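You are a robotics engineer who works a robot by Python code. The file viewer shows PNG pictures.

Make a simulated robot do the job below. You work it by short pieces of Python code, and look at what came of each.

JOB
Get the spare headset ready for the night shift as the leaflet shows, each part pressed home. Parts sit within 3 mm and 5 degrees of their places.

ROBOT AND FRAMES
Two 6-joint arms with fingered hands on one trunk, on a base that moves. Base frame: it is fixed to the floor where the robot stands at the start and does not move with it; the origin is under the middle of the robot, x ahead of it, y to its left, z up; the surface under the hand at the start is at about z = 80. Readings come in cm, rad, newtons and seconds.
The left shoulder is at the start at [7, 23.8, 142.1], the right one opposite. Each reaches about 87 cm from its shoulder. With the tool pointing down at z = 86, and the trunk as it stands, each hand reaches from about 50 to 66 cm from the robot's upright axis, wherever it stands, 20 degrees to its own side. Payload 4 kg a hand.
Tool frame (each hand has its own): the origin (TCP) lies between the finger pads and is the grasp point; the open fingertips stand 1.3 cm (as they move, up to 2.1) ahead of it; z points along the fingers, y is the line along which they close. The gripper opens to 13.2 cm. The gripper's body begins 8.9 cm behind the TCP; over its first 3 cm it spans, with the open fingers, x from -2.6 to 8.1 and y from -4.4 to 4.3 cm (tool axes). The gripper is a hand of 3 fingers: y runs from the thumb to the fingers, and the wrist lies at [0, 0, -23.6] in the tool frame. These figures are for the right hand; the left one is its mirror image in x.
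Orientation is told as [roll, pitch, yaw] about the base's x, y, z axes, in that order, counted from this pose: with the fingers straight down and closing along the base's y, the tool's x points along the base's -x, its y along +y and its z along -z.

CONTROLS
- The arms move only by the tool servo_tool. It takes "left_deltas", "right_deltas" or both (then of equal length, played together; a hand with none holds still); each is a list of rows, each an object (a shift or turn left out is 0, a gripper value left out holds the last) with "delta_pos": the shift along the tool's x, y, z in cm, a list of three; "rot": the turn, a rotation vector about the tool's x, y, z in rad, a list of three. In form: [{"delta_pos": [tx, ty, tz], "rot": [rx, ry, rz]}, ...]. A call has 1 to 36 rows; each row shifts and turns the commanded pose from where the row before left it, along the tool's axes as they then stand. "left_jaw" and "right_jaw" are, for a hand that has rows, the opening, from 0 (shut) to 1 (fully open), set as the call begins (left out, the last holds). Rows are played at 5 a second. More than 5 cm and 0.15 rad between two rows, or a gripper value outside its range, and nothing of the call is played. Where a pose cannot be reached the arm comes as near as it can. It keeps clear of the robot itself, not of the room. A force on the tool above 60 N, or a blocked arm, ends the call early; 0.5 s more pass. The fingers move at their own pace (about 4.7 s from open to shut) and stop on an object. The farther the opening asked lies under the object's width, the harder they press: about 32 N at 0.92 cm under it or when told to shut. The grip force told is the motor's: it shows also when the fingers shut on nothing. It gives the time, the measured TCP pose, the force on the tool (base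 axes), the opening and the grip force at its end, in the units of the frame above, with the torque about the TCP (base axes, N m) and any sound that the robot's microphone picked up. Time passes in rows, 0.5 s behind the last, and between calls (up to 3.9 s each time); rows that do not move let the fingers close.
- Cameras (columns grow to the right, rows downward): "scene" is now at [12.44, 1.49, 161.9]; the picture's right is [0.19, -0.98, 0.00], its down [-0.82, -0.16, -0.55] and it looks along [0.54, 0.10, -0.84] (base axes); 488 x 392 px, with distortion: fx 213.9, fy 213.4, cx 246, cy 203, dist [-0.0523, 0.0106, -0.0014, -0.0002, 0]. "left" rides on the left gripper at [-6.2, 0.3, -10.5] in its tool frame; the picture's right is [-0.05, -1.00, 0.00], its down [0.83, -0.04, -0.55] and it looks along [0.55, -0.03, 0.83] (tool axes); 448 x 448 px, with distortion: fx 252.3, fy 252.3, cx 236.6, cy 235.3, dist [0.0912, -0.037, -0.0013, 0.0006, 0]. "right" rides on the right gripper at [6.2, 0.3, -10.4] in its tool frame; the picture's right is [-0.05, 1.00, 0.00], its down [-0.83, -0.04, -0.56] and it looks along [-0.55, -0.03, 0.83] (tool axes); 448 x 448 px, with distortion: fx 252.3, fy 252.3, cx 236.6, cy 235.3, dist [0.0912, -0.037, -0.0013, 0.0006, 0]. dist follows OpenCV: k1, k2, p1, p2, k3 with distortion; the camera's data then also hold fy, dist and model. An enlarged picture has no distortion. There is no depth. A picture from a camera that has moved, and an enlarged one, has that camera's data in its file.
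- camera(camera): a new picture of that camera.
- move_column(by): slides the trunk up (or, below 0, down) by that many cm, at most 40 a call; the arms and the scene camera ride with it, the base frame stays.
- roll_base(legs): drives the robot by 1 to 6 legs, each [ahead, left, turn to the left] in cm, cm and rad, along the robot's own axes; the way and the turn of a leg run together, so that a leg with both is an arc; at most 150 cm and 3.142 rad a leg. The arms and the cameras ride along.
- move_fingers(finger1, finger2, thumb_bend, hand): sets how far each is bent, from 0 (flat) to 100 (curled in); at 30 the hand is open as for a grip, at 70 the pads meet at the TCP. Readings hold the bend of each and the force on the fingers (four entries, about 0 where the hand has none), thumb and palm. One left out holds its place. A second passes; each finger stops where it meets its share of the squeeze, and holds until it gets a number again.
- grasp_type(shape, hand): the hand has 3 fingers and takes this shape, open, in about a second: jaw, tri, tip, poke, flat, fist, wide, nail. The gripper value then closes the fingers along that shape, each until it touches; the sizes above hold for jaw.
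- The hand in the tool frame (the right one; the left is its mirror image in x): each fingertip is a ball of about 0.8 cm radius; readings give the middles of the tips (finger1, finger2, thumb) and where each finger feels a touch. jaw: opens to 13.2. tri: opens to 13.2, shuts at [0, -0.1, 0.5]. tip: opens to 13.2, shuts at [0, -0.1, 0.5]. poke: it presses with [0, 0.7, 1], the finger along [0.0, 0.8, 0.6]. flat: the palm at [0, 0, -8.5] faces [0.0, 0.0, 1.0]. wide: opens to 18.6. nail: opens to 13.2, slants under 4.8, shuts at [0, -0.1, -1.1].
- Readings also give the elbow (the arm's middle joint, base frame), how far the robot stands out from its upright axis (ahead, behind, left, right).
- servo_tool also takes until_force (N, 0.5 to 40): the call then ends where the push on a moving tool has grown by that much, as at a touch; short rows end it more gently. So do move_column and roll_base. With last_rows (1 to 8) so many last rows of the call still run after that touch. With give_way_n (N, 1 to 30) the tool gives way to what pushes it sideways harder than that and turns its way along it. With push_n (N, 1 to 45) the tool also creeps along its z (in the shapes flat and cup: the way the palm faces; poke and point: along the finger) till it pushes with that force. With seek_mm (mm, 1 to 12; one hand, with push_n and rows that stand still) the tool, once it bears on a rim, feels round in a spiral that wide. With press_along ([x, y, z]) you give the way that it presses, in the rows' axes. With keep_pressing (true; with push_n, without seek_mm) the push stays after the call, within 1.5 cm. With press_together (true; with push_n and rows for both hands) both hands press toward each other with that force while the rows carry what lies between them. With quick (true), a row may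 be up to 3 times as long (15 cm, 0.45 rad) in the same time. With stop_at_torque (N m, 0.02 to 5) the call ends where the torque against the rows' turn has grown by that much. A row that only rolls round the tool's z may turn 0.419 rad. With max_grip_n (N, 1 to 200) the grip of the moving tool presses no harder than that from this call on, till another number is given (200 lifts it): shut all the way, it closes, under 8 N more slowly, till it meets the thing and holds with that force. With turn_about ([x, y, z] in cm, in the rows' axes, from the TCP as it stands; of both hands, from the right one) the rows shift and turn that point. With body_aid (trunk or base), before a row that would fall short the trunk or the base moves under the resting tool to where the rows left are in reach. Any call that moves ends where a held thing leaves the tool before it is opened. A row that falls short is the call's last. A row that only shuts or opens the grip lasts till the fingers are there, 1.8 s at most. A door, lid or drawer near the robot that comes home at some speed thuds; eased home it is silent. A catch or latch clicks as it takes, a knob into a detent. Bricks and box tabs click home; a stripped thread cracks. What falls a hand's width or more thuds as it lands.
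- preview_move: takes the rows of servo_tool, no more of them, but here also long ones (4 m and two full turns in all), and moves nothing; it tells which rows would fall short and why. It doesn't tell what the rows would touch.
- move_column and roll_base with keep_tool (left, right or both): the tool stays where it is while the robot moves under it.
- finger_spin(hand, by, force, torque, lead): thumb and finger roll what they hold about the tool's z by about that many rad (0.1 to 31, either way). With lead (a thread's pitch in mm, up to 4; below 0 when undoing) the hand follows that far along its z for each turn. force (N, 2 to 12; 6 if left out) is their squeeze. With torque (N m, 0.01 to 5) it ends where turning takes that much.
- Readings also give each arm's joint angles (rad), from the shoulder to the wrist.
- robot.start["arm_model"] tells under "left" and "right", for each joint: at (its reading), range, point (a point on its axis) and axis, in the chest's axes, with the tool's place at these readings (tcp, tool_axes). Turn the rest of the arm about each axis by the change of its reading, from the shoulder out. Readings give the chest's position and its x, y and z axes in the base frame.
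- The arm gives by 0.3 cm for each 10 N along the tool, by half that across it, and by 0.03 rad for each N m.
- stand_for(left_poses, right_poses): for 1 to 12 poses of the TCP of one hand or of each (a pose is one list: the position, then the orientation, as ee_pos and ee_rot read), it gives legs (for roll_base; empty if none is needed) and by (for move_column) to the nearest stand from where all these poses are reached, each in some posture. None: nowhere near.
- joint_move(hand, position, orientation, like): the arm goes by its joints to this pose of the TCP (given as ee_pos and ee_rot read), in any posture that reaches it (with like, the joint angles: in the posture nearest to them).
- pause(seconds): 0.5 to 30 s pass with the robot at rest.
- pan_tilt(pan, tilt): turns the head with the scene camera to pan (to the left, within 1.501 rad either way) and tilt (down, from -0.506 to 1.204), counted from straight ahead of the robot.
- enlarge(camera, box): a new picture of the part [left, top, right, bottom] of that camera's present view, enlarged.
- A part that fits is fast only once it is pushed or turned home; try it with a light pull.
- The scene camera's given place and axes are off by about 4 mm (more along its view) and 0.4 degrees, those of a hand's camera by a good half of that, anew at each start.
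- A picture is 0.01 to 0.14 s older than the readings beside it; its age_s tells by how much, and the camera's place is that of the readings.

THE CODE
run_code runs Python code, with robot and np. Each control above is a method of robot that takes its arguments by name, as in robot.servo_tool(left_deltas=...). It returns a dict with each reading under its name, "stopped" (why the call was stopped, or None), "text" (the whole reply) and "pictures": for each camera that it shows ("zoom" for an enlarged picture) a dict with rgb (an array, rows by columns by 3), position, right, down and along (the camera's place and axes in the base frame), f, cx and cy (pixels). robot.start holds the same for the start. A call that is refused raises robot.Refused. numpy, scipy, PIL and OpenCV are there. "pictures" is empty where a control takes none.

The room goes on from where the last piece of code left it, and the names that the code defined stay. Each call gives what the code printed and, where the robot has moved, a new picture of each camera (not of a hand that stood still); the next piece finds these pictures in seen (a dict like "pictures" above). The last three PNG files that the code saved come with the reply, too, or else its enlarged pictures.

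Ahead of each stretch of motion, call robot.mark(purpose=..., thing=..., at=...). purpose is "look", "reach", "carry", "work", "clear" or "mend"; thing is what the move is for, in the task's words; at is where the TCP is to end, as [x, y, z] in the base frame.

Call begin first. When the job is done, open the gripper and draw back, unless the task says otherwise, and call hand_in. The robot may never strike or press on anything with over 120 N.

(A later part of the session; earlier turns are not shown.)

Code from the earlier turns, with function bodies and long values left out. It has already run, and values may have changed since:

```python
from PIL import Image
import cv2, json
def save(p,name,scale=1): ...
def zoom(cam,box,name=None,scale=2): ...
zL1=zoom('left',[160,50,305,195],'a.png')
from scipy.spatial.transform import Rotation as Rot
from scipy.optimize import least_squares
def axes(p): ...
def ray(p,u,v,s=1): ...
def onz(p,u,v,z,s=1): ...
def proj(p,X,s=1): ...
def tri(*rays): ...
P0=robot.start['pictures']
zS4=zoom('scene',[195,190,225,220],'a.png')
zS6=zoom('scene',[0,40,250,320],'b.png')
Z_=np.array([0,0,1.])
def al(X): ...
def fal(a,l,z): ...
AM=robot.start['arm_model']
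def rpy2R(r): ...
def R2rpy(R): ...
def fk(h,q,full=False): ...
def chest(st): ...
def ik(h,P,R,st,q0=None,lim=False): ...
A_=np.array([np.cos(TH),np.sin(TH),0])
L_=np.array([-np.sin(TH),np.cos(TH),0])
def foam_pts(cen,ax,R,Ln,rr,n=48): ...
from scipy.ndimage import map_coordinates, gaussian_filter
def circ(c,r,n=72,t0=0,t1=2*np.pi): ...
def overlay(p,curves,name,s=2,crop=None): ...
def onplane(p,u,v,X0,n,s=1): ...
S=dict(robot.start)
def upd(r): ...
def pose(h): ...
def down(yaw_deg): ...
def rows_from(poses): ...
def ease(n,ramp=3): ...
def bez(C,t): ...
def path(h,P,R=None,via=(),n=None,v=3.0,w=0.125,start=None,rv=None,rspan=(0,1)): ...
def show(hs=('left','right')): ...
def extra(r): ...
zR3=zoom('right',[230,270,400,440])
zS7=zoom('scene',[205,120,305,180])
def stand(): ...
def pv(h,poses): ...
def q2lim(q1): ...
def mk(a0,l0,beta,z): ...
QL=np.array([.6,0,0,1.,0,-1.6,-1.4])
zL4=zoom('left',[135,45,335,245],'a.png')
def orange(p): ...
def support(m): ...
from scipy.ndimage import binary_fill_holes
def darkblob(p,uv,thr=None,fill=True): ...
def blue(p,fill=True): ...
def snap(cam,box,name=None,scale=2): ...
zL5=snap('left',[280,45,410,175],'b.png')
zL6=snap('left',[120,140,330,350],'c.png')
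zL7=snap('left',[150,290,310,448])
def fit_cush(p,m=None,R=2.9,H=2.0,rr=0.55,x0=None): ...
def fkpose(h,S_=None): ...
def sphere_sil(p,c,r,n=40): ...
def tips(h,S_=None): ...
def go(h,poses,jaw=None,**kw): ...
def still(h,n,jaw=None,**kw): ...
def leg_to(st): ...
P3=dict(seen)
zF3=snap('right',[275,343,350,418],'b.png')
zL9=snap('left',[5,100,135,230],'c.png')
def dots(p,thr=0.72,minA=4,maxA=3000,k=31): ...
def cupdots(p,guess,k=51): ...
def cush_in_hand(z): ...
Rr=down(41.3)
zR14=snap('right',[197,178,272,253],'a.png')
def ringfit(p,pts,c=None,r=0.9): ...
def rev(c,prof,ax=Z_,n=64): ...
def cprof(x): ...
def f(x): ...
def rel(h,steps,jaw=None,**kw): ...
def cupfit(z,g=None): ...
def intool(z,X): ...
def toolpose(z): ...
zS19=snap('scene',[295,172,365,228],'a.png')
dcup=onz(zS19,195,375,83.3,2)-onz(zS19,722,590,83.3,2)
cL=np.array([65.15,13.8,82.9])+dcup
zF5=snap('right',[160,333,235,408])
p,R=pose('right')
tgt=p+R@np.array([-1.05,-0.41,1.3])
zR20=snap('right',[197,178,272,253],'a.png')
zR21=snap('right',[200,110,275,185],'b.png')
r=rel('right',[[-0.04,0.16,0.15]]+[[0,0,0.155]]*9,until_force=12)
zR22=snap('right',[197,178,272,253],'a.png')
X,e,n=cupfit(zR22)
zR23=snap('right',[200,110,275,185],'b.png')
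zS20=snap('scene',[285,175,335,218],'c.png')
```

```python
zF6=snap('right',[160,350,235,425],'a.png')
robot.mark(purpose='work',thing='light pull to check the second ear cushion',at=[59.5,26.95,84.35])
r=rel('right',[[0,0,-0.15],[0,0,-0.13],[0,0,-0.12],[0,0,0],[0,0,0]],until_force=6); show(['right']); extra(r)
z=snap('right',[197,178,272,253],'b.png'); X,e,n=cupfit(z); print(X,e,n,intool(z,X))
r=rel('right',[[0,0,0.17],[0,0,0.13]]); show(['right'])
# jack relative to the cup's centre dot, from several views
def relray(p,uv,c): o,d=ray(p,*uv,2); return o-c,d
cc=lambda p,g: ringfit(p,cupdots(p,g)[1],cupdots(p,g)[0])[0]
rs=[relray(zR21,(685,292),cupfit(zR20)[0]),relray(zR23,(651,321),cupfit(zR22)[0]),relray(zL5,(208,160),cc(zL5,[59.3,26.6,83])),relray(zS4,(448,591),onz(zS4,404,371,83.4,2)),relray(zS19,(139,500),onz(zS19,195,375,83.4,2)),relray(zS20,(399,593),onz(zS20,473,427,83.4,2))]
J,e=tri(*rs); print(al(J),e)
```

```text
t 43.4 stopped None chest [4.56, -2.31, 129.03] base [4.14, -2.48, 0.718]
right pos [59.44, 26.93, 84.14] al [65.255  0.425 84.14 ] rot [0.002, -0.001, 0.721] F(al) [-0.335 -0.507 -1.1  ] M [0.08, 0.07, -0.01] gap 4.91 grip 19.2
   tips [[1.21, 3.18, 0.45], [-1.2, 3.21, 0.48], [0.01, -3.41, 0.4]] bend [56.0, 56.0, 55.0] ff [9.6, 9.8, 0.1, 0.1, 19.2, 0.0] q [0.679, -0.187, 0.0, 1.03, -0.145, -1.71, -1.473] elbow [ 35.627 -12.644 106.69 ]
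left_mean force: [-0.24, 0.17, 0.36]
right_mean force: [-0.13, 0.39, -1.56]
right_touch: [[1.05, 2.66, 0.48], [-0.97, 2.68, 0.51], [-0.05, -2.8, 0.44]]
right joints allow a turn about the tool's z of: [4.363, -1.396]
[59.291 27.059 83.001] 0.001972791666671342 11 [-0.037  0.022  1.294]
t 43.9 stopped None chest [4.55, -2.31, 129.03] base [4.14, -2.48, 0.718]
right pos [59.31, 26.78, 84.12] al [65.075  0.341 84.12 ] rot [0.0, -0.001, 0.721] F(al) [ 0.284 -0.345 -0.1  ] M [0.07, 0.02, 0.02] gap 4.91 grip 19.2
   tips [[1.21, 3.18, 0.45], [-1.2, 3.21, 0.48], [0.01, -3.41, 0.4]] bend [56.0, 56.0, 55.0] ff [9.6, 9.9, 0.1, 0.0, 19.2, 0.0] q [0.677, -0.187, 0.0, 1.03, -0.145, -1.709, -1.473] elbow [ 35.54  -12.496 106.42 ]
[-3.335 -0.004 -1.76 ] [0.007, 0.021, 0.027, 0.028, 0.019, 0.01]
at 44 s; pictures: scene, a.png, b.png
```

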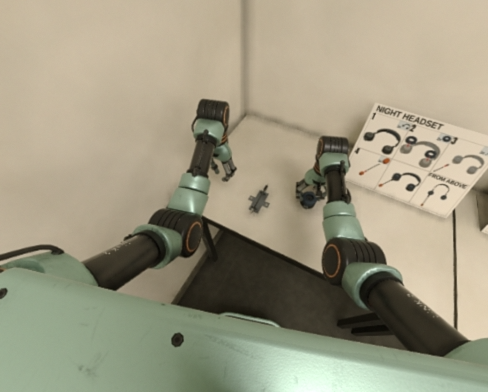

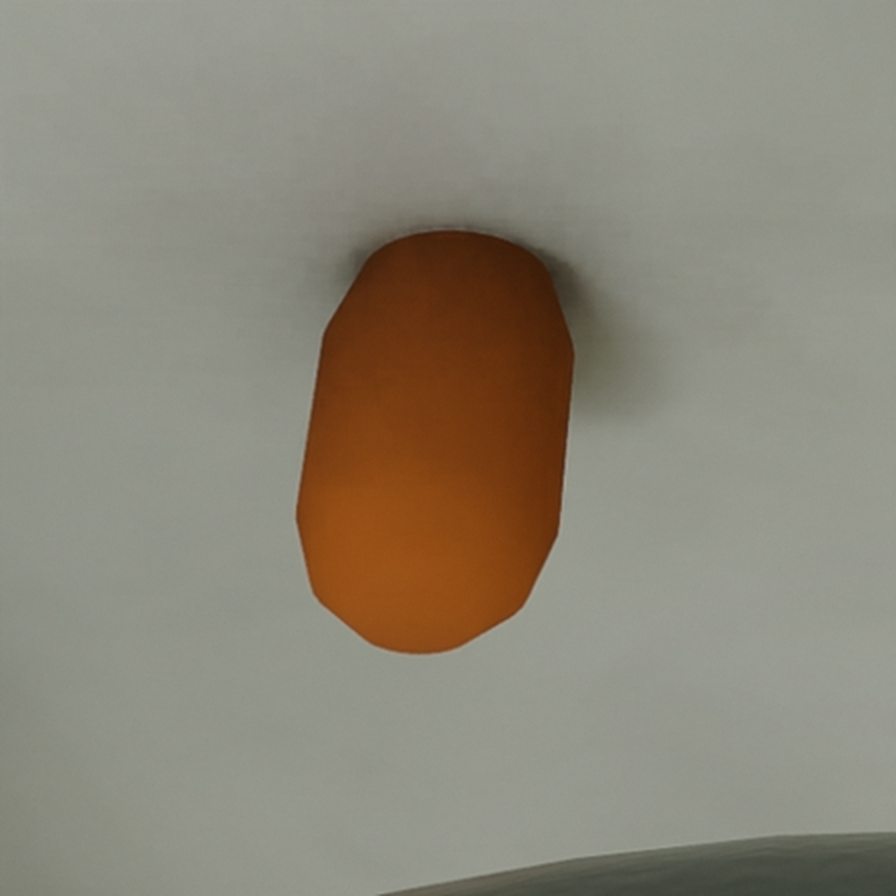

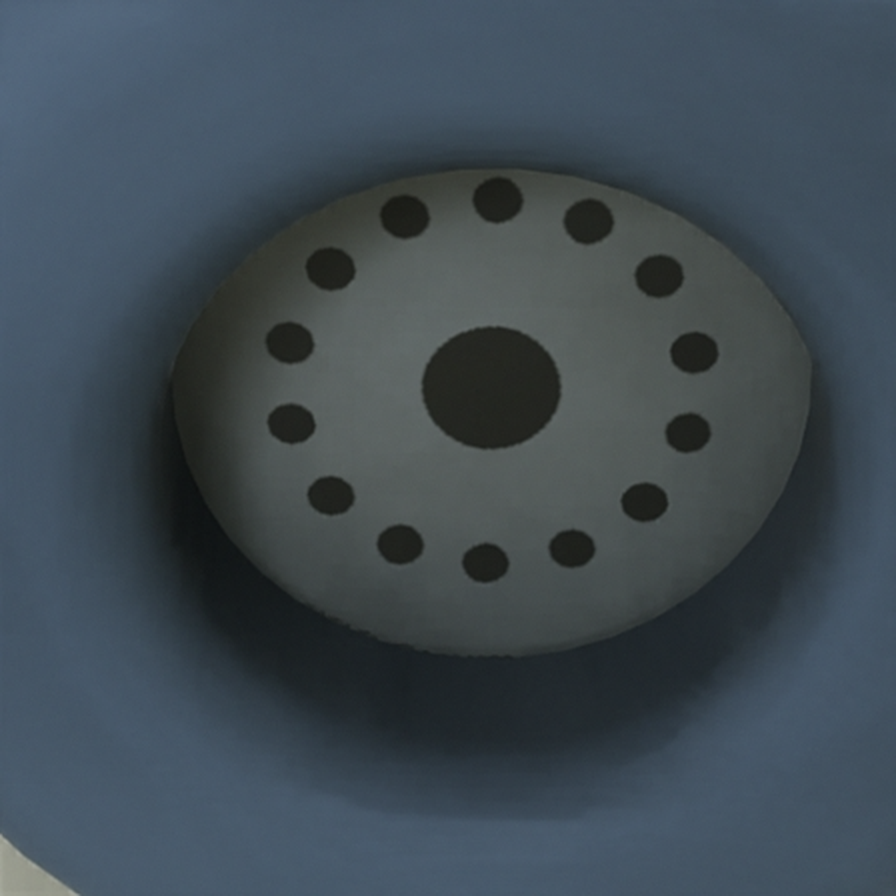

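```python
def orange(p):
    a=gaussian_filter(p['rgb'].astype(float),(.6,.6,0)); m=((a[...,0]>1.45*a[...,1])&(a[...,0]>2.2*a[...,2])&(a[...,0]>25)).astype(np.uint8)
    n,lab,st,_=cv2.connectedComponentsWithStats(m); return binary_fill_holes(lab==(1+st[1:,4].argmax()))
dirs2=np.array([[np.cos(t),np.sin(t)] for t in np.linspace(0,2*np.pi,120,endpoint=False)])
def support2(m): ys,xs=np.nonzero(m); return (np.c_[xs,ys]@dirs2.T).max(0)+0.3
V=[zF3,zF5,zF6]; SU=[support2(orange(p)) for p in V]
def fprof(x): return [(x[0],0),(x[1],x[2]),(x[1],x[3]),(x[4],x[5]),(x[6],x[7])]
def f(x): return np.concatenate([(proj(p,rev(np.r_[x[8+2*i:10+2*i],79.85],fprof(x)))@dirs2.T).max(0)-SU[i] for i,p in enumerate(V)])
s=least_squares(f,np.r_[.8,1.1,.6,2.1,.9,2.8,.45,3.2,[78.8,36.5]*3]); print(s.x,np.sqrt(np.mean(s.fun**2))); FP=fprof(s.x)
def cen(p): ys,xs=np.nonzero(orange(p)); return ray(p,xs.mean(),ys.mean())
X,e=tri(*[cen(p) for p in V]); print(X,al(X),e)
# boom points in left views
for n,a,b,c in [('screwL',(298,596),(325,564),(760,646)),('screwR',(605,476),(610,445),(290,689)),('corner3',(448,773),(466,750),(523,260)),('corner2',(618,714),(628,688),(195,294)),('micend',(567,858),(581,826),(182,126))]:
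    X,e=tri(ray(zL4,*a,2),ray(zL1,*b,2),ray(zL9,*c,2)); print(n,al(X),e)
zb=82.1
for n,a in [('tip',(236,47)),('pinL',(258,132)),('pinR',(277,125)),('faceL',(244,168)),('faceR',(312,136)),('cylendL',(299,292)),('cylendR',(364,268)),('plugback',(344,315)),('rodL',(398,480)),('rodR',(421,470)),('micL',(519,798)),('micR',(563,783)),('micend',(567,858))]:
    print(n,al(onz(zL4,*a,zb,2)))
# finger joints from the side discs
def ontoolx(z,uv,x):
    p,R=toolpose(z); return intool(z,onplane(z,*uv,p+R[:,0]*x,R[:,0],2))
print('DIP f',ontoolx(zL6,(117,214),-2.15),'DIP t',ontoolx(zL6,(782,359),-0.95))
zz=dict(P3['left'],cam='left')
for n,uv,x in [('DIPf',(147,189),-2.15),('PIPf',(75,233),-2.2),('DIPt',(303,224),-.95),('PIPt',(380,269),-1.0)]:
    p,R=toolpose(zz); print(n,intool(zz,onplane(zz,*uv,p+R[:,0]*x,R[:,0])))
zS21=snap('scene',[180,95,260,190],'a.png')
```

```text
[ 0.857  1.09   0.585  1.99   0.894  2.49   0.509  2.782 78.734 36.897 78.755 36.706 78.72  36.909] 0.18872904391659728
[78.59  36.716 81.289] [86.729  1.577 81.289] [0.012, 0.097, 0.098]
screwL [56.898 20.501 80.795] [0.071, 0.113, 0.058]
screwR [56.972 14.234 80.811] [0.043, 0.06, 0.04]
corner3 [52.039 19.267 80.604] [0.075, 0.081, 0.011]
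corner2 [52.101 15.424 80.674] [0.071, 0.078, 0.027]
micend [50.145 17.325 82.3  ] [0.074, 0.092, 0.045]
tip [65.089 17.362 82.1  ]
pinL [64.053 17.531 82.1  ]
pinR [64.032 17.232 82.1  ]
faceL [63.717 17.931 82.1  ]
faceR [63.723 16.811 82.1  ]
cylendL [61.895 17.889 82.1  ]
cylendR [61.84  16.797 82.1  ]
plugback [61.335 17.364 82.1  ]
rodL [58.618 17.565 82.1  ]
rodR [58.634 17.133 82.1  ]
micL [51.815 17.74  82.1  ]
micR [51.831 16.796 82.1  ]
micend [50.055 17.286 82.1  ]
DIP f [-2.15   3.459 -1.598] DIP t [-0.95  -2.693 -1.542]
DIPf [-2.15   3.51  -1.511]
PIPf [-2.2    4.457 -4.708]
DIPt [-0.95  -2.698 -1.538]
PIPt [-1.    -4.533 -4.252]
at 44 s; pictures: a.png
```

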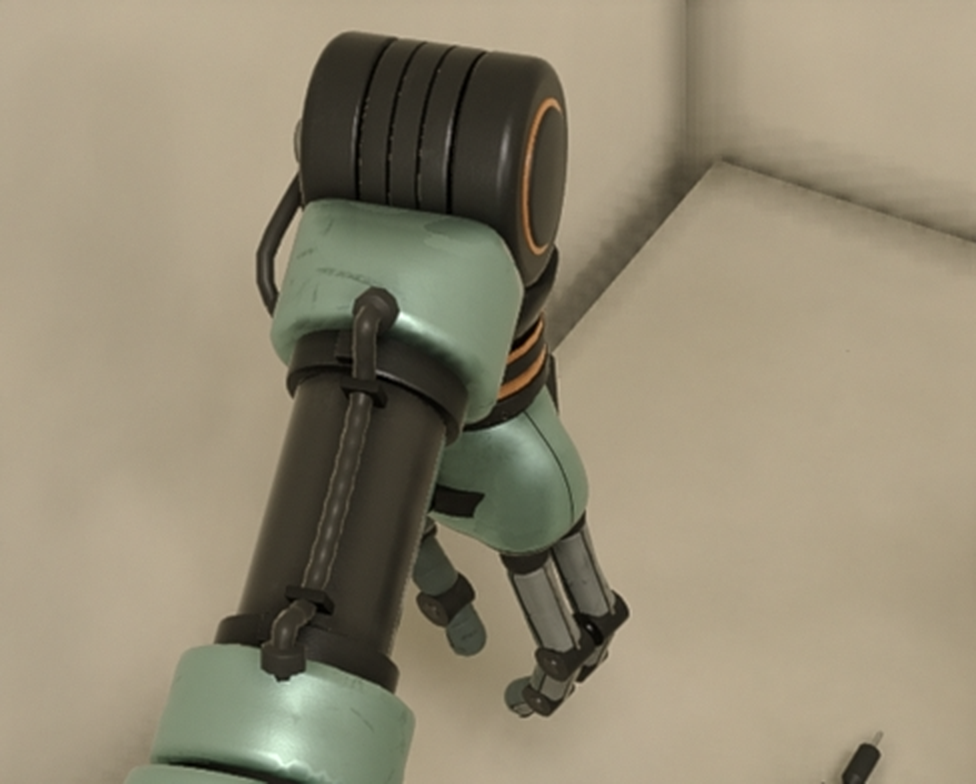

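```python
from scipy.optimize import minimize
def Rz(a): return Rot.from_euler('z',a).as_matrix()
def tiltR(az_deg,tilt_deg,xdown):
    # tool z points along bench azimuth az, tilted from straight down; tool +x on the low side if xdown
    d=np.cos(np.radians(az_deg))*A_+np.sin(np.radians(az_deg))*L_; t=np.radians(tilt_deg)
    z=np.sin(t)*d-np.cos(t)*Z_; x=(-np.cos(t)*d-np.sin(t)*Z_)*(1 if xdown else -1)
    return np.array([x,np.cross(z,x),z]).T
def boomR(rho): return Rot.from_rotvec(-A_*np.radians(rho)).as_matrix()@tiltR(0,0,False)
print(al(boomR(10)[:,2]),al(boomR(10)[:,0]))
# fast wrist-position IK
Wl={h:np.array(AM[h]['point'][5]) for h in AM}; Sh={h:np.array(AM[h]['point'][1]) for h in AM}
def margins(h,P,R,st,q0):
    q,e,mg,pts=ik(h,P,R,st,q0); m=dict(add=(q[1]-q2lim(q[0]))*3,elb=(q[3]-0.42)*.7-e*.2,j5=mg[3],j6=mg[4],j7=mg[5],sing=abs(q[5])-0.25); return q,m,pts
def tasks(x):
    a0,l0,b,z1,z2,psi,tau,azf,z3=x
    Rh=tiltR(psi,tau,XD); Ph=fal(65.2+.8,0.35-1.4,86.3)
    return [('pick','left',fal(57.3,17.4,82.6),boomR(RHO),z1),('pickH','left',fal(57.3,17.4,86),boomR(RHO),z1),('ins','left',fal(55.4,.35,81.7),boomR(RHO),z1),('insH','left',fal(52,.35,84),boomR(RHO),z1),
            ('hold','right',Ph,Rh,z1),('hold2','right',Ph,Rh,z2),('hold3','right',Ph,Rh,z3),('foam','left',fal(86.9,1.6,82),tiltR(azf,PHI,False),z2),
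            ('put','left',fal(48.3,.35,81.8),tiltR(0,90-PHI,True),z3),('putH','left',fal(44.5,.35,84),tiltR(0,90-PHI,True),z3)]
Q0={'pick':QL,'pickH':QL,'ins':QL,'insH':QL,'foam':np.array([1,-.2,0,.6,-.8,-1.3,-2.]),'put':np.array([0,0,0,1.8,-.4,-1.2,1.5]),'putH':np.array([0,0,0,1.8,-.4,-1.2,1.5])}
def evalx(x,pr=False):
    out=[]
    for n,h,P,R,zt in tasks(x):
        q,m,pts=margins(h,P,R,mk(*x[:3],zt),Q0.get(n,np.array([.7,0,0,.9,.9,-1.6,-2.9 if XD else 0.]))); out+=list(m.values())
        if pr: k=min(m,key=m.get); print('  ',n,q,k,round(m[k],2),'elbow',al(pts[3]).round(0))
    return np.array(out)
import time
for XD,RHO,PHI in [(True,10,43),(False,10,43)]:
    t0=time.time()
    s=minimize(lambda x:np.log(np.exp(-20*evalx(x)).sum())/20,[17,-35,28,128,118,110,50,-20,128],method='L-BFGS-B',bounds=[(0,19),(-45,0),(0,50),(112,145),(108,145),(80,135),(35,58),(-45,30),(112,145)],options=dict(maxiter=18,eps=.05))
    print(XD,s.x,s.fun,time.time()-t0); evalx(s.x,True)
```

```text
[-0.    -0.174 -0.985] [ 1. -0. -0.]
True [ 13.849 -34.275  24.608 126.029 108.063 113.235  53.114 -15.844 125.504] 0.1385639431602331 30.212412118911743
   pick [ 0.767  0.167  0.     0.9    0.274 -1.763 -2.082] j6 0.24 elbow [ 30.   5. 106.]
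   pickH [ 0.777  0.174  0.     0.99   0.285 -1.86  -2.059] j6 0.15 elbow [ 30.   5. 106.]
   ins [ 0.423 -0.147  0.     1.445  0.032 -1.937 -1.924] add 0.06 elbow [27. -8. 98.]
   insH [ 0.345 -0.131  0.     1.639  0.045 -2.054 -1.932] j6 -0.05 elbow [25. -8. 97.]
   hold [ 0.72  -0.242  0.     0.791  0.742 -1.392 -3.058] j7 -0.06 elbow [ 48. -37. 105.]
   hold2 [ 0.812 -0.296  0.     1.199  0.706 -1.734 -2.694] add -0.08 elbow [ 49. -34.  89.]
   hold3 [ 0.717 -0.244  0.     0.814  0.737 -1.405 -3.044] j7 -0.04 elbow [ 48. -37. 104.]
   foam [ 1.231 -0.177  0.     0.386  0.376 -0.996 -2.232] elb -0.02 elbow [ 41.  -2. 101.]
   put [-0.366  0.039  0.     2.134  0.386 -1.021  1.097] add 0.6 elbow [  2. -12.  95.]
   putH [-0.479  0.164  0.     2.275  0.425 -1.014  1.2  ] sing 0.76 elbow [ -2. -10.  96.]
False [ 14.129 -33.52   24.262 129.119 108.    115.442  58.    -16.347 127.793] 0.05166835324916288 28.184457778930664
   pick [ 0.733  0.161  0.     0.864  0.272 -1.693 -2.087] elb 0.31 elbow [ 30.   5. 108.]
   pickH [ 0.732  0.169  0.     0.972  0.283 -1.797 -2.061] j6 0.21 elbow [ 30.   5. 108.]
   ins [ 0.384 -0.149  0.     1.403  0.027 -1.856 -1.927] add 0.03 elbow [ 26.  -7. 101.]
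   insH [ 0.297 -0.135  0.     1.605  0.037 -1.972 -1.936] j6 0.03 elbow [ 24.  -8. 100.]
   hold [ 0.799 -0.2    0.     0.507  0.906 -1.306 -0.132] elb 0.06 elbow [ 50. -36. 109.]
   hold2 [ 0.793 -0.264  0.     1.188  0.822 -1.723  0.405] add 0.01 elbow [ 49. -35.  89.]
   hold3 [ 0.764 -0.205  0.     0.613  0.883 -1.351 -0.074] elb 0.14 elbow [ 50. -37. 107.]
   foam [ 1.166 -0.182  0.     0.515  0.351 -1.058 -2.208] elb 0.07 elbow [41. -2. 99.]
   put [-0.395  0.015  0.     2.083  0.387 -0.949  1.055] add 0.53 elbow [  2. -12.  97.]
   putH [-0.51   0.122  0.     2.224  0.422 -0.947  1.141] sing 0.7 elbow [ -2. -11.  99.]
at 44 s; pictures: none, as the robot has not moved
```

```python
def legclear(a0,l0,b):
    d=np.array([46.5-a0,-45.5-l0]); b=np.radians(b); u=np.array([d[0]*np.cos(b)+d[1]*np.sin(b),-d[0]*np.sin(b)+d[1]*np.cos(b)])
    return np.linalg.norm(np.maximum(np.abs(u)-[16,15],0))-8
def evalx(x,pr=False):
    out=[(legclear(*x[:3])-3)*.06]
    for n,h,P,R,zt in tasks(x):
        if n not in USE: continue
        q,m,pts=margins(h,P,R,mk(*x[:3],zt),Q0.get(n,np.array([.7,0,0,.9,.9,-1.6,-2.9 if XD else 0.]))); m['elbz']=(pts[3][2]-89)*.06; m['elb2']=2.51-q[3]; out+=list(m.values())
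        if pr: k=min(m,key=m.get); print('  ',n,q,k,round(m[k],2),'elbow',al(pts[3]).round(0))
    return np.array(out)
for XD,RHO,PHI,USE,x0 in [(False,14,43,('pick','ins','insH','hold'),[8,-35,22,124,118,105,55,-20,128]),(True,14,43,('pick','ins','insH','hold'),[8,-35,22,124,118,100,50,-20,128]),(False,14,43,('foam','hold2','hold3','put','putH'),[20,-25,16,124,118,105,55,-30,125]),(False,16,43,('ins','hold','foam','hold2','putH'),[15,-32,23,128,112,112,58,-20,128])]:
    s=minimize(lambda x:np.log(np.exp(-20*evalx(x)).sum())/20,x0,method='L-BFGS-B',bounds=[(0,23),(-45,0),(0,50),(112,145),(108,145),(80,135),(35,50 if XD else 60),(-55,30),(112,145)],options=dict(maxiter=18,eps=.05))
    print(XD,s.x,s.fun,'leg',legclear(*s.x[:3])); evalx(s.x,True)
```

```text
False [ 10.169 -30.354  20.181 131.142 118.     99.574  60.    -20.    128.   ] -0.05310994102389856 leg 9.430925362793147
   pick [ 0.802  0.176  0.     0.662  0.338 -1.592 -2.07 ] elb 0.17 elbow [ 30.   8. 112.]
   ins [ 0.437 -0.113  0.     1.253  0.134 -1.767 -1.849] add 0.17 elbow [ 25.  -4. 104.]
   insH [ 0.336 -0.103  0.     1.478  0.144 -1.891 -1.845] j6 0.12 elbow [ 22.  -4. 102.]
   hold [ 0.692 -0.202  0.     0.606  0.945 -1.137 -0.056] elb 0.13 elbow [ 44. -37. 109.]
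True [  3.235 -25.072  15.012 128.662 118.     89.979  44.29  -20.    128.   ] -0.008036151419575074 leg 17.96445295464446
   pick [ 0.901  0.148  0.     0.566  0.319 -1.57  -1.969] elb 0.1 elbow [ 29.  11. 111.]
   ins [ 0.572 -0.146  0.     1.113  0.121 -1.736 -1.733] add 0.2 elbow [ 24.   0. 104.]
   insH [ 0.46  -0.15   0.     1.364  0.112 -1.877 -1.731] add 0.08 elbow [ 21.  -1. 102.]
   hold [ 0.856 -0.249  0.     0.549  0.589 -1.137 -2.892] add 0.09 elbow [ 39. -32. 111.]
False [ 13.079 -27.717  18.424 124.    114.829 113.559  60.    -25.881 129.767] 0.04051379602296802 leg 8.011400873966313
   hold2 [ 0.7   -0.25   0.     1.109  0.859 -1.675  0.231] add -0.0 elbow [ 46. -34.  93.]
   hold3 [ 0.793 -0.198  0.     0.473  0.939 -1.348 -0.209] elb 0.04 elbow [ 49. -34. 110.]
   foam [ 1.069 -0.129  0.     0.493  0.459 -1.    -2.387] elb 0.05 elbow [ 41.   2. 102.]
   put [-0.508 -0.142  0.     2.088  0.263 -0.836  1.031] add 0.05 elbow [  2. -11. 101.]
   putH [-0.633 -0.098  0.     2.229  0.293 -0.848  1.051] add 0.18 elbow [ -2. -11. 102.]
False [ 13.506 -29.623  21.419 128.694 115.582 115.074  60.     -9.692 129.91 ] -0.019195250761342667 leg 6.8140721393220645
   ins [ 0.352 -0.128  0.     1.448  0.153 -1.893 -1.852] add 0.1 elbow [ 26.  -4. 100.]
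   hold [ 0.751 -0.183  0.     0.588  0.934 -1.384 -0.145] elb 0.12 elbow [ 49. -35. 108.]
   hold2 [ 0.695 -0.224  0.     1.1    0.875 -1.654  0.225] add 0.07 elbow [ 47. -34.  94.]
   foam [ 0.985 -0.221  0.     0.614  0.19  -0.919 -2.033] elb 0.14 elbow [ 40.  -1. 101.]
   putH [-0.583 -0.047  0.     2.2    0.342 -0.878  1.038] elb2 0.31 elbow [ -2. -12. 102.]
at 44 s; pictures: none, as the robot has not moved
```

```python
def torel(P,R,st):
    c,Rs=chest(st); c0,R0s=chest(stand()); T=R0s@Rs.T; return T@(np.array(P)-c)+c0,T@R
def interp(h,P,R,n=20,**k): return path(h,P,R,n=n,**k)
stC=mk(13.3,-29.8,21.4,129)
for rho in (10,13,16):
    for dl in (0,-1,-2):
        P,R=torel(fal(55.6,.35+dl,81.7),boomR(rho),stC); t=pv('left',interp('left',P,R,via=[P+[3,3,0]])+[(P,R)]); print(rho,dl,t and t[:110])
Rh=tiltR(115,60,False)
for dl in (0,1.5,3):
    P,R=torel(fal(66,-1.05+dl,86.3),Rh,stC); Pl,Rl=torel(fal(55.6,.35,81.7),boomR(15),stC)
    r=robot.preview_move(left_deltas=rows_from(interp('left',Pl,Rl,n=10)+[(Pl,Rl)]*12),right_deltas=rows_from(interp('right',P,R,n=21)+[(P,R)])); print(dl,[v[:130] for k,v in r.items() if 'short' in k])
# second bracket on the hand
print(robot.stand_for(left_poses=[list(map(float,np.r_[fal(55.6,.35,81.7),R2rpy(boomR(15))]))],right_poses=[list(map(float,np.r_[fal(66,-1.05,86.3),R2rpy(Rh)]))])['text'])
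p,R=np.array(robot.start['left_ee_pos']),rpy2R(robot.start['left_ee_rot'])
for uv in [(383,392),(403,386),(415,411),(400,423)]:
    print([((onplane(zS6,*uv,p+[0,1.0,0]+R[:,1]*y,R[:,1],2)-[0,1.0,0]-p)@R).round(1) for y in (-1,0,1)])
zS22=snap('scene',[290,125,360,215],'a.png')
```

```text
10 0 row 18, 19 (row 18: the arm would meet the robot's body; short by 0.7 cm and 0.0 rad; the last pose is in reac
10 -1 row 16, 17, 18, 19 (row 16: the arm would meet the robot's body; short by 1.0 cm and 0.017 rad; the last pose 
10 -2 row 14, 15, 16, 17, 18, 19 (row 14: the arm would meet the robot's body; short by 0.6 cm and 0.0 rad; the last
13 0 None
13 -1 row 18, 19 (row 18: the arm would meet the robot's body; short by 0.4 cm and 0.0 rad; the last pose is in reac
13 -2 row 16, 17, 18, 19 (row 16: the arm would meet the robot's body; short by 0.8 cm and 0.017 rad; the last pose 
16 0 None
16 -1 None
16 -2 row 19 (row 19: the arm would meet the robot's body; short by 0.4 cm and 0.0 rad; the last pose is in reach wi
0 ['row 10, 12 (row 10: the arm is stretched; short by 0.6 cm and 0.052 rad; another posture of the arm reaches the last pose; with bo']
1.5 ['row 9, 10, 12 (row 9: the arm is stretched; short by 0.6 cm and 0.035 rad; another posture of the arm reaches the last pose; with ']
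3 ['row 9, 10, 11, 13 (row 9: the arm is stretched; short by 1.3 cm and 0.087 rad; the last pose is in reach with the trunk moved by -']
legs: None
by: None
[array([  5. ,  -1. , -15.4]), array([  4.2,   0. , -14.3]), array([  3.5,   1. , -13.2])]
[array([  2.7,  -1. , -13.6]), array([  1.8,   0. , -12.4]), array([  1. ,   1. , -11.3])]
[array([  3.2,  -1. , -10.2]), array([ 2.4,  0. , -8.9]), array([ 1.6,  1. , -7.7])]
[array([  5.6,  -1. , -11.2]), array([  4.9,  -0. , -10. ]), array([ 4.1,  1. , -8.7])]
at 44 s; pictures: scene, a.png
```

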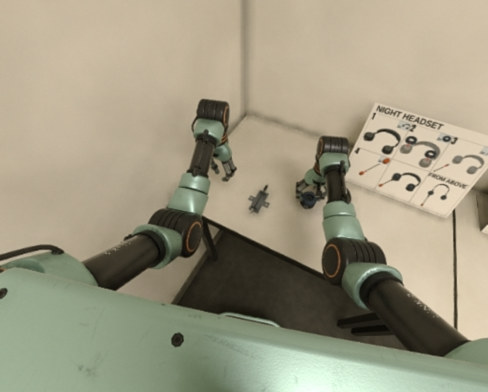

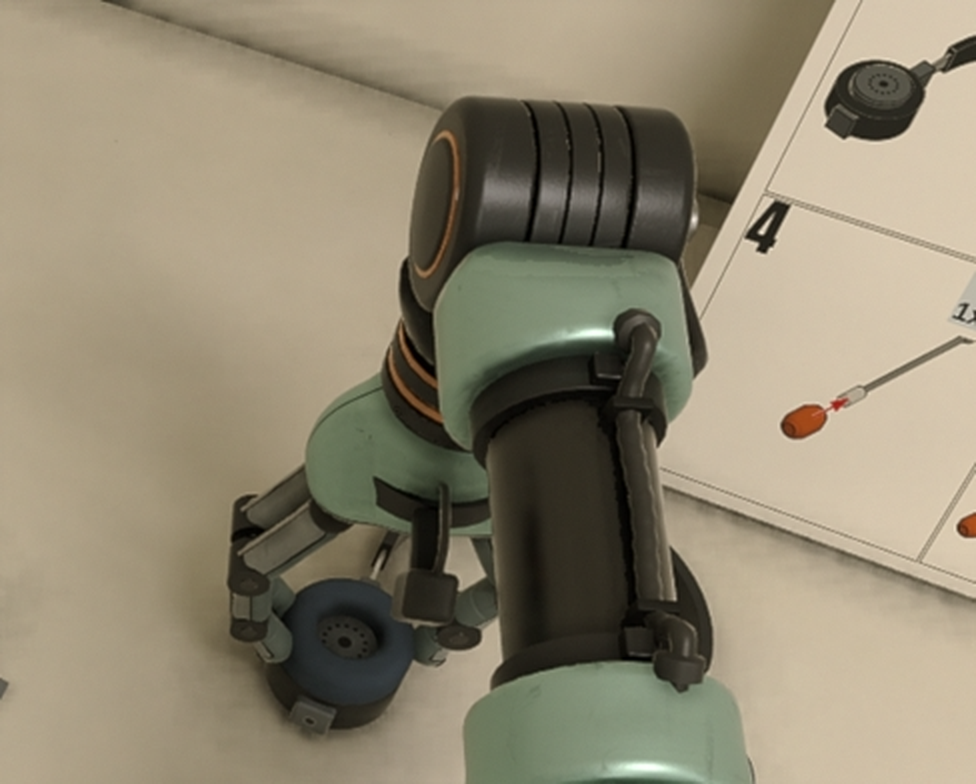

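```python
zS23=snap('scene',[200,280,400,350],'a.png')
save((255*(zS23['rgb']/255.)**0.5),'a.png',2)
```

```text
at 44 s; pictures: a.png
```

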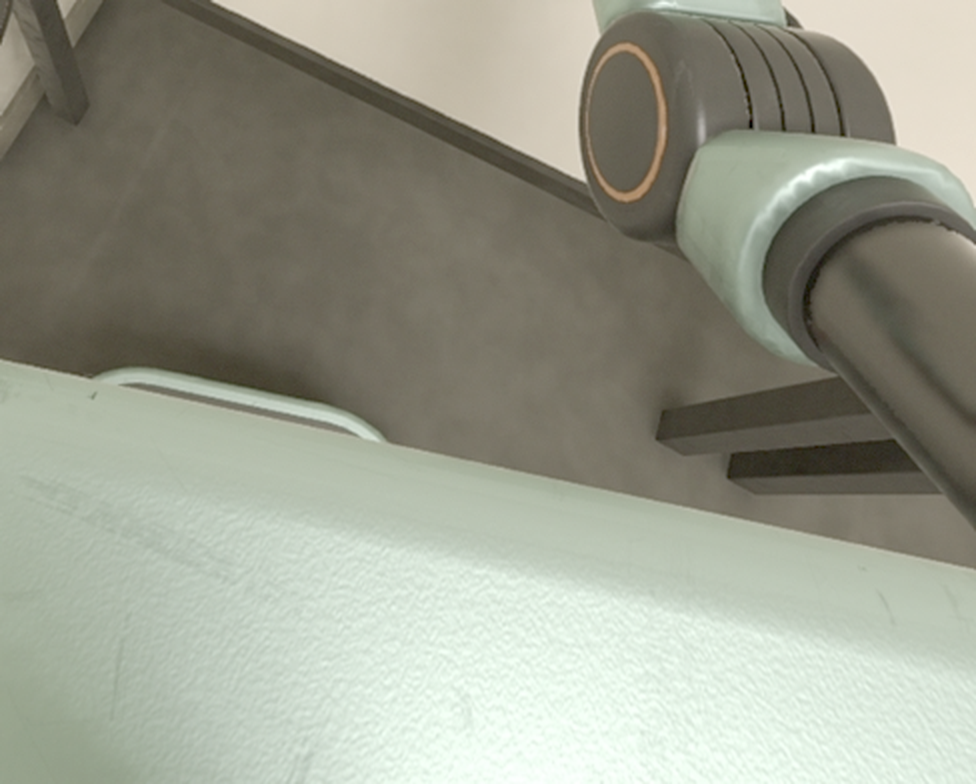

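```python
print('leg',al(onz(zS23,655,438,0,2)),legclear(13.3,-31.2,21.4))
stC=mk(13.3,-31.2,21.4,129)
p,R=pose('right')
robot.mark(purpose='clear',thing='second ear cushion',at=[float(p[0]),float(p[1]),89.5])
r=go('right',[(p,R)]*3+path('right',p+[0,0,5.4],R,n=5),jaw=0.54); show(['right']); extra(r)
zR24=snap('right',[180,105,300,225],'a.png')
if r['stopped'] is None:
    robot.mark(purpose='reach',thing='mic boom in its holder',at=[float(x) for x in fal(57.3,17.4,82.6)])
    r=upd(robot.roll_base(legs=[leg_to(stC)])); show(); extra(r); print(stC,stand())
```

```text
leg [ 46.447 -45.003   0.   ] 6.237404803378
t 46.7 stopped None chest [4.54, -2.31, 129.03] base [4.14, -2.48, 0.718]
right pos [59.45, 26.94, 89.57] al [65.268  0.43  89.57 ] rot [-0.002, -0.001, 0.721] F(al) [-0.152  0.396  0.1  ] M [0.03, 0.0, -0.01] gap 7.06 grip 0.1
   tips [[1.15, 4.33, 0.54], [-1.22, 4.29, 0.53], [0.01, -4.48, 0.46]] bend [49.0, 49.0, 49.0] ff [0.0, 0.1, 0.0, 0.0, 0.0, 0.1] q [0.705, -0.201, 0.0, 1.154, -0.159, -1.861, -1.485] elbow [ 36.31  -11.799 107.3  ]
right joints allow a turn about the tool's z of: [4.363, -1.396]
t 48.9 stopped None chest [25.02, -22.84, 128.98] base [25.0, -23.03, 0.784]
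left pos [53.78, 32.39, 91.23] al [62.305  7.715 91.23 ] rot [-0.001, -0.001, -2.79] F(al) [-0.396 -0.152  0.9  ] M [0.0, 0.0, 0.04] gap 2.27 grip 0.1
   tips [[-1.2, 2.01, 0.53], [1.16, 2.05, 0.54], [0.0, -2.13, 0.38]] bend [63.0, 63.0, 63.0] ff [0.0, 0.0, 0.1, 0.0, 0.1, 0.1] q [0.67, -0.124, 0.0, 1.288, -0.11, -1.958, -1.972] elbow [ 33.409  -2.505 106.06 ]
right pos [77.89, 10.08, 89.55] al [ 75.256 -22.472  89.55 ] rot [-0.004, -0.002, 0.79] F(al) [ 0.711  1.106 -0.3  ] M [-0.01, 0.0, 0.02] gap 7.06 grip 0.1
   tips [[1.15, 4.33, 0.54], [-1.22, 4.29, 0.53], [0.01, -4.48, 0.46]] bend [49.0, 49.0, 49.0] ff [0.1, 0.0, 0.0, 0.0, 0.1, 0.0] q [0.707, -0.201, 0.0, 1.152, -0.159, -1.859, -1.485] elbow [ 47.252 -37.009 107.24 ]

(np.float64(24.840337850611558), np.float64(-23.093020925541), np.float64(0.7923794804054256), 129) (np.float64(24.667949792290315), np.float64(-23.195050209479685), np.float64(0.7896408193157755), 128.98)
at 49 s; pictures: scene, right, left, a.png
```

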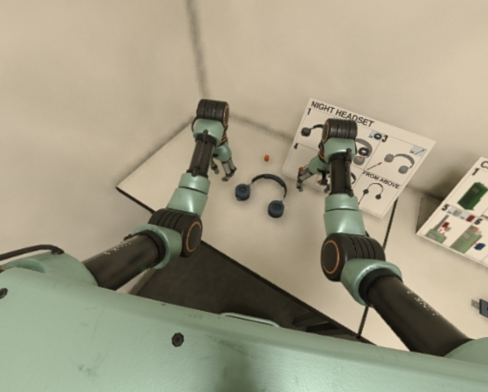

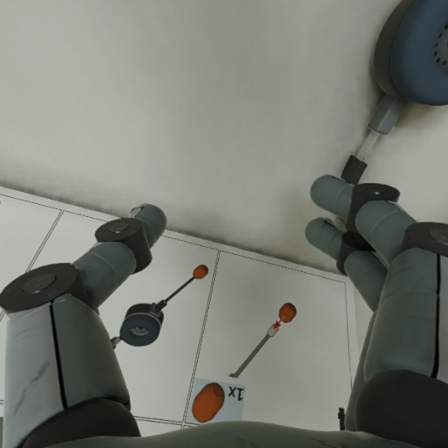

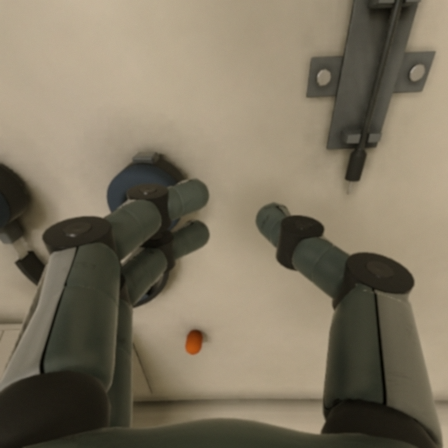

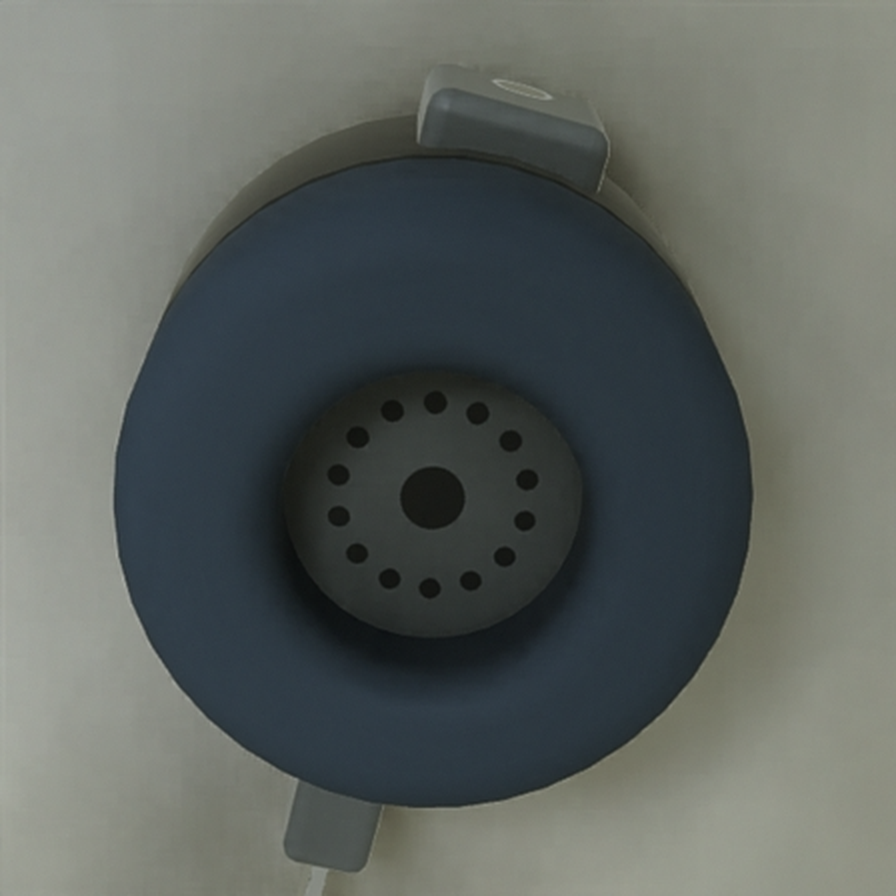

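```python
P4=dict(seen)
zL10=snap('left',[270,0,448,200],'a.png'); zL11=snap('left',[105,135,225,255],'b.png'); zF7=snap('left',[157,305,232,380]); zL12=snap('left',[160,160,310,310])
zS24=snap('scene',[228,166,298,222],'c.png'); zF8=snap('scene',[256,149,278,167]); zR25=snap('right',[320,0,448,128])
```

```text
at 49 s; pictures: a.png, b.png, c.png
```

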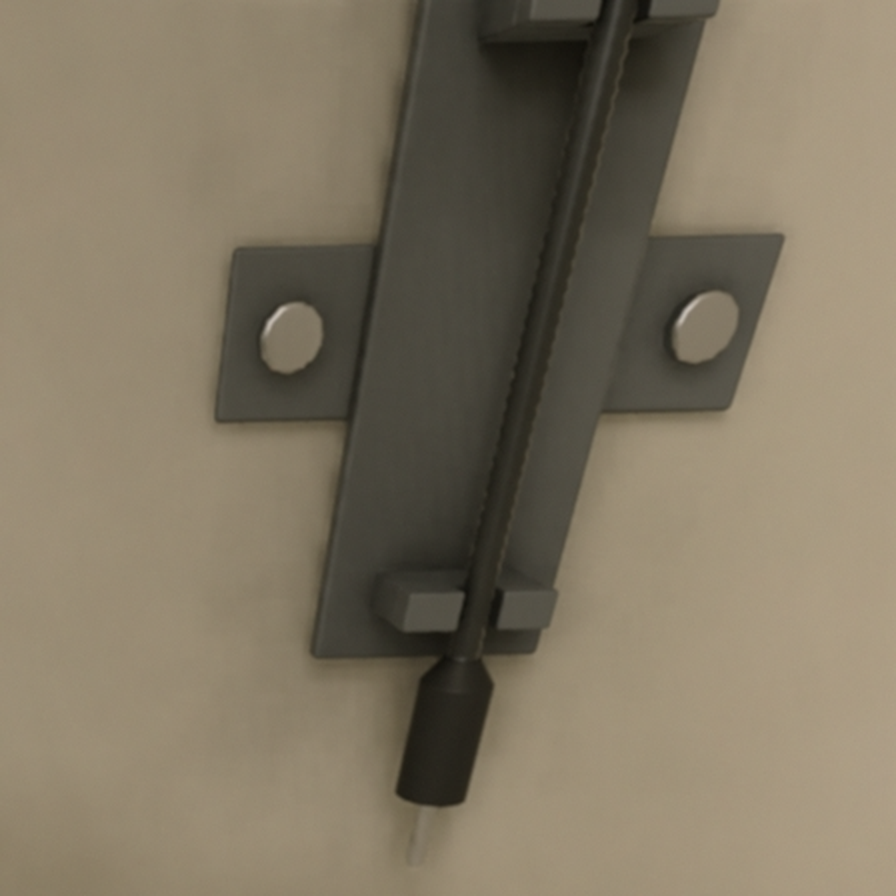

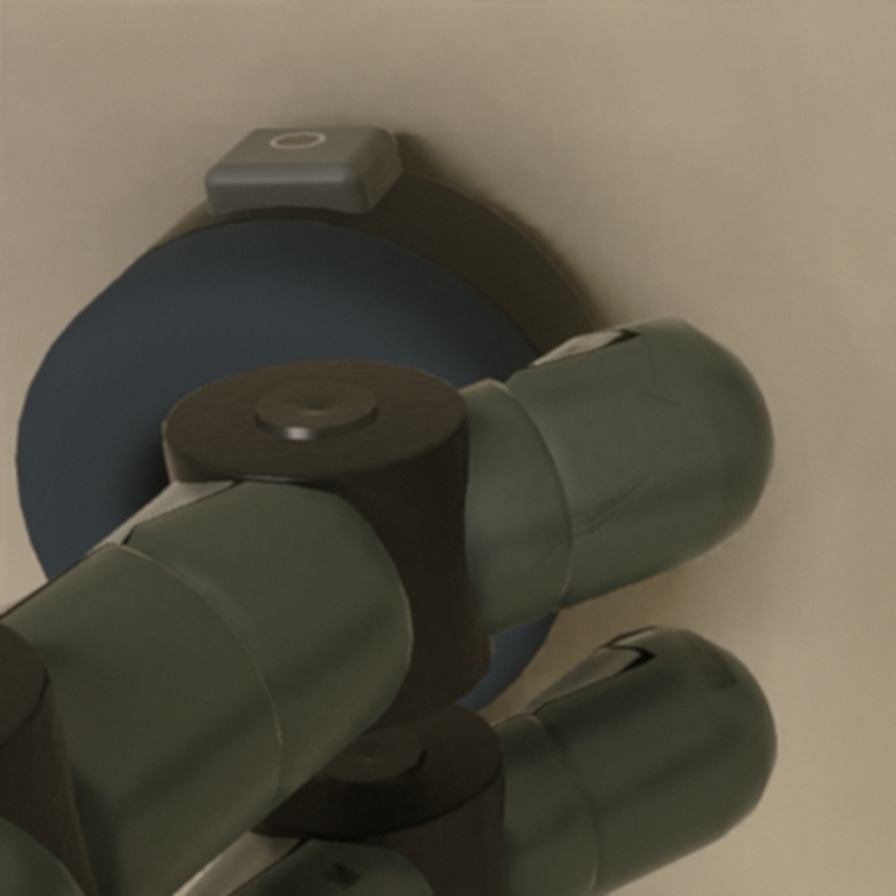

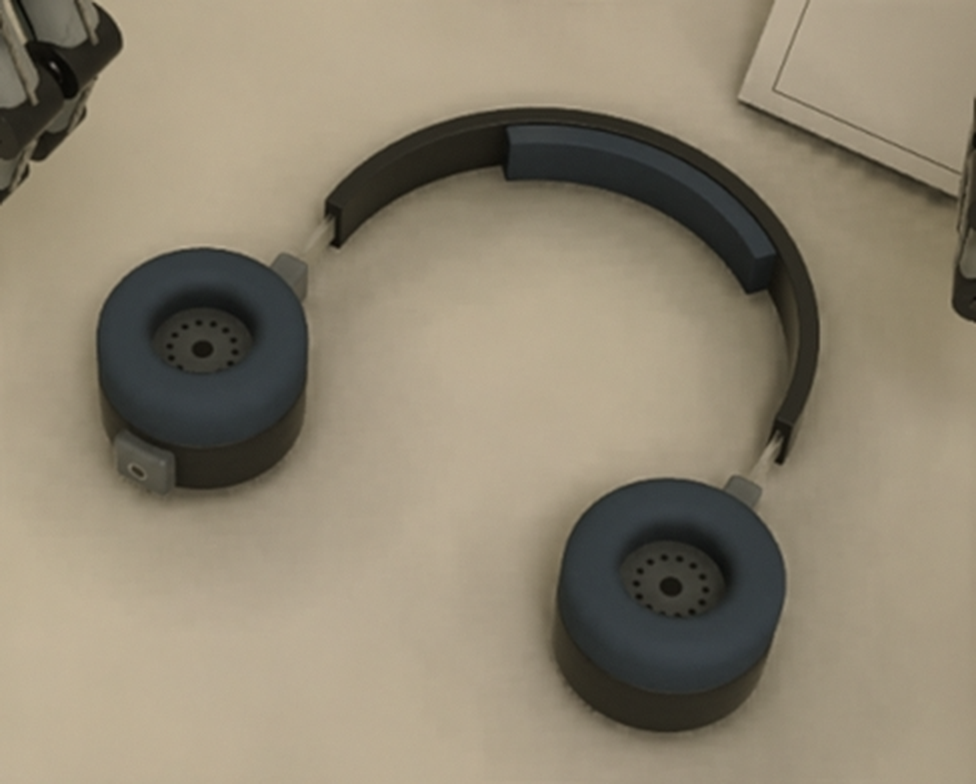

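```python
ims=[]
for h in ('left','right'):
    z=dict(P0[h],cam=h); p,R=toolpose(z); T=p+np.array(robot.start[h+'_fingertips'])@R.T
    overlay(z,[sphere_sil(z,c,.85) for c in T]+[T],'t.png',s=4); im=np.array(Image.open('t.png')); ims.append(np.hstack([im[620:1120,0:500],im[620:1120,1292:1792]]))
Image.fromarray(np.vstack(ims)).save('a.png')
save(zL7,'b.png',2)
Image.fromarray(np.hstack([cv2.resize(zR3['rgb'],None,fx=2,fy=2)[:784],cv2.resize(zS7['rgb'],None,fx=2,fy=2)])).save('c.png')
```

```text
at 49 s; pictures: a.png, b.png, c.png
```

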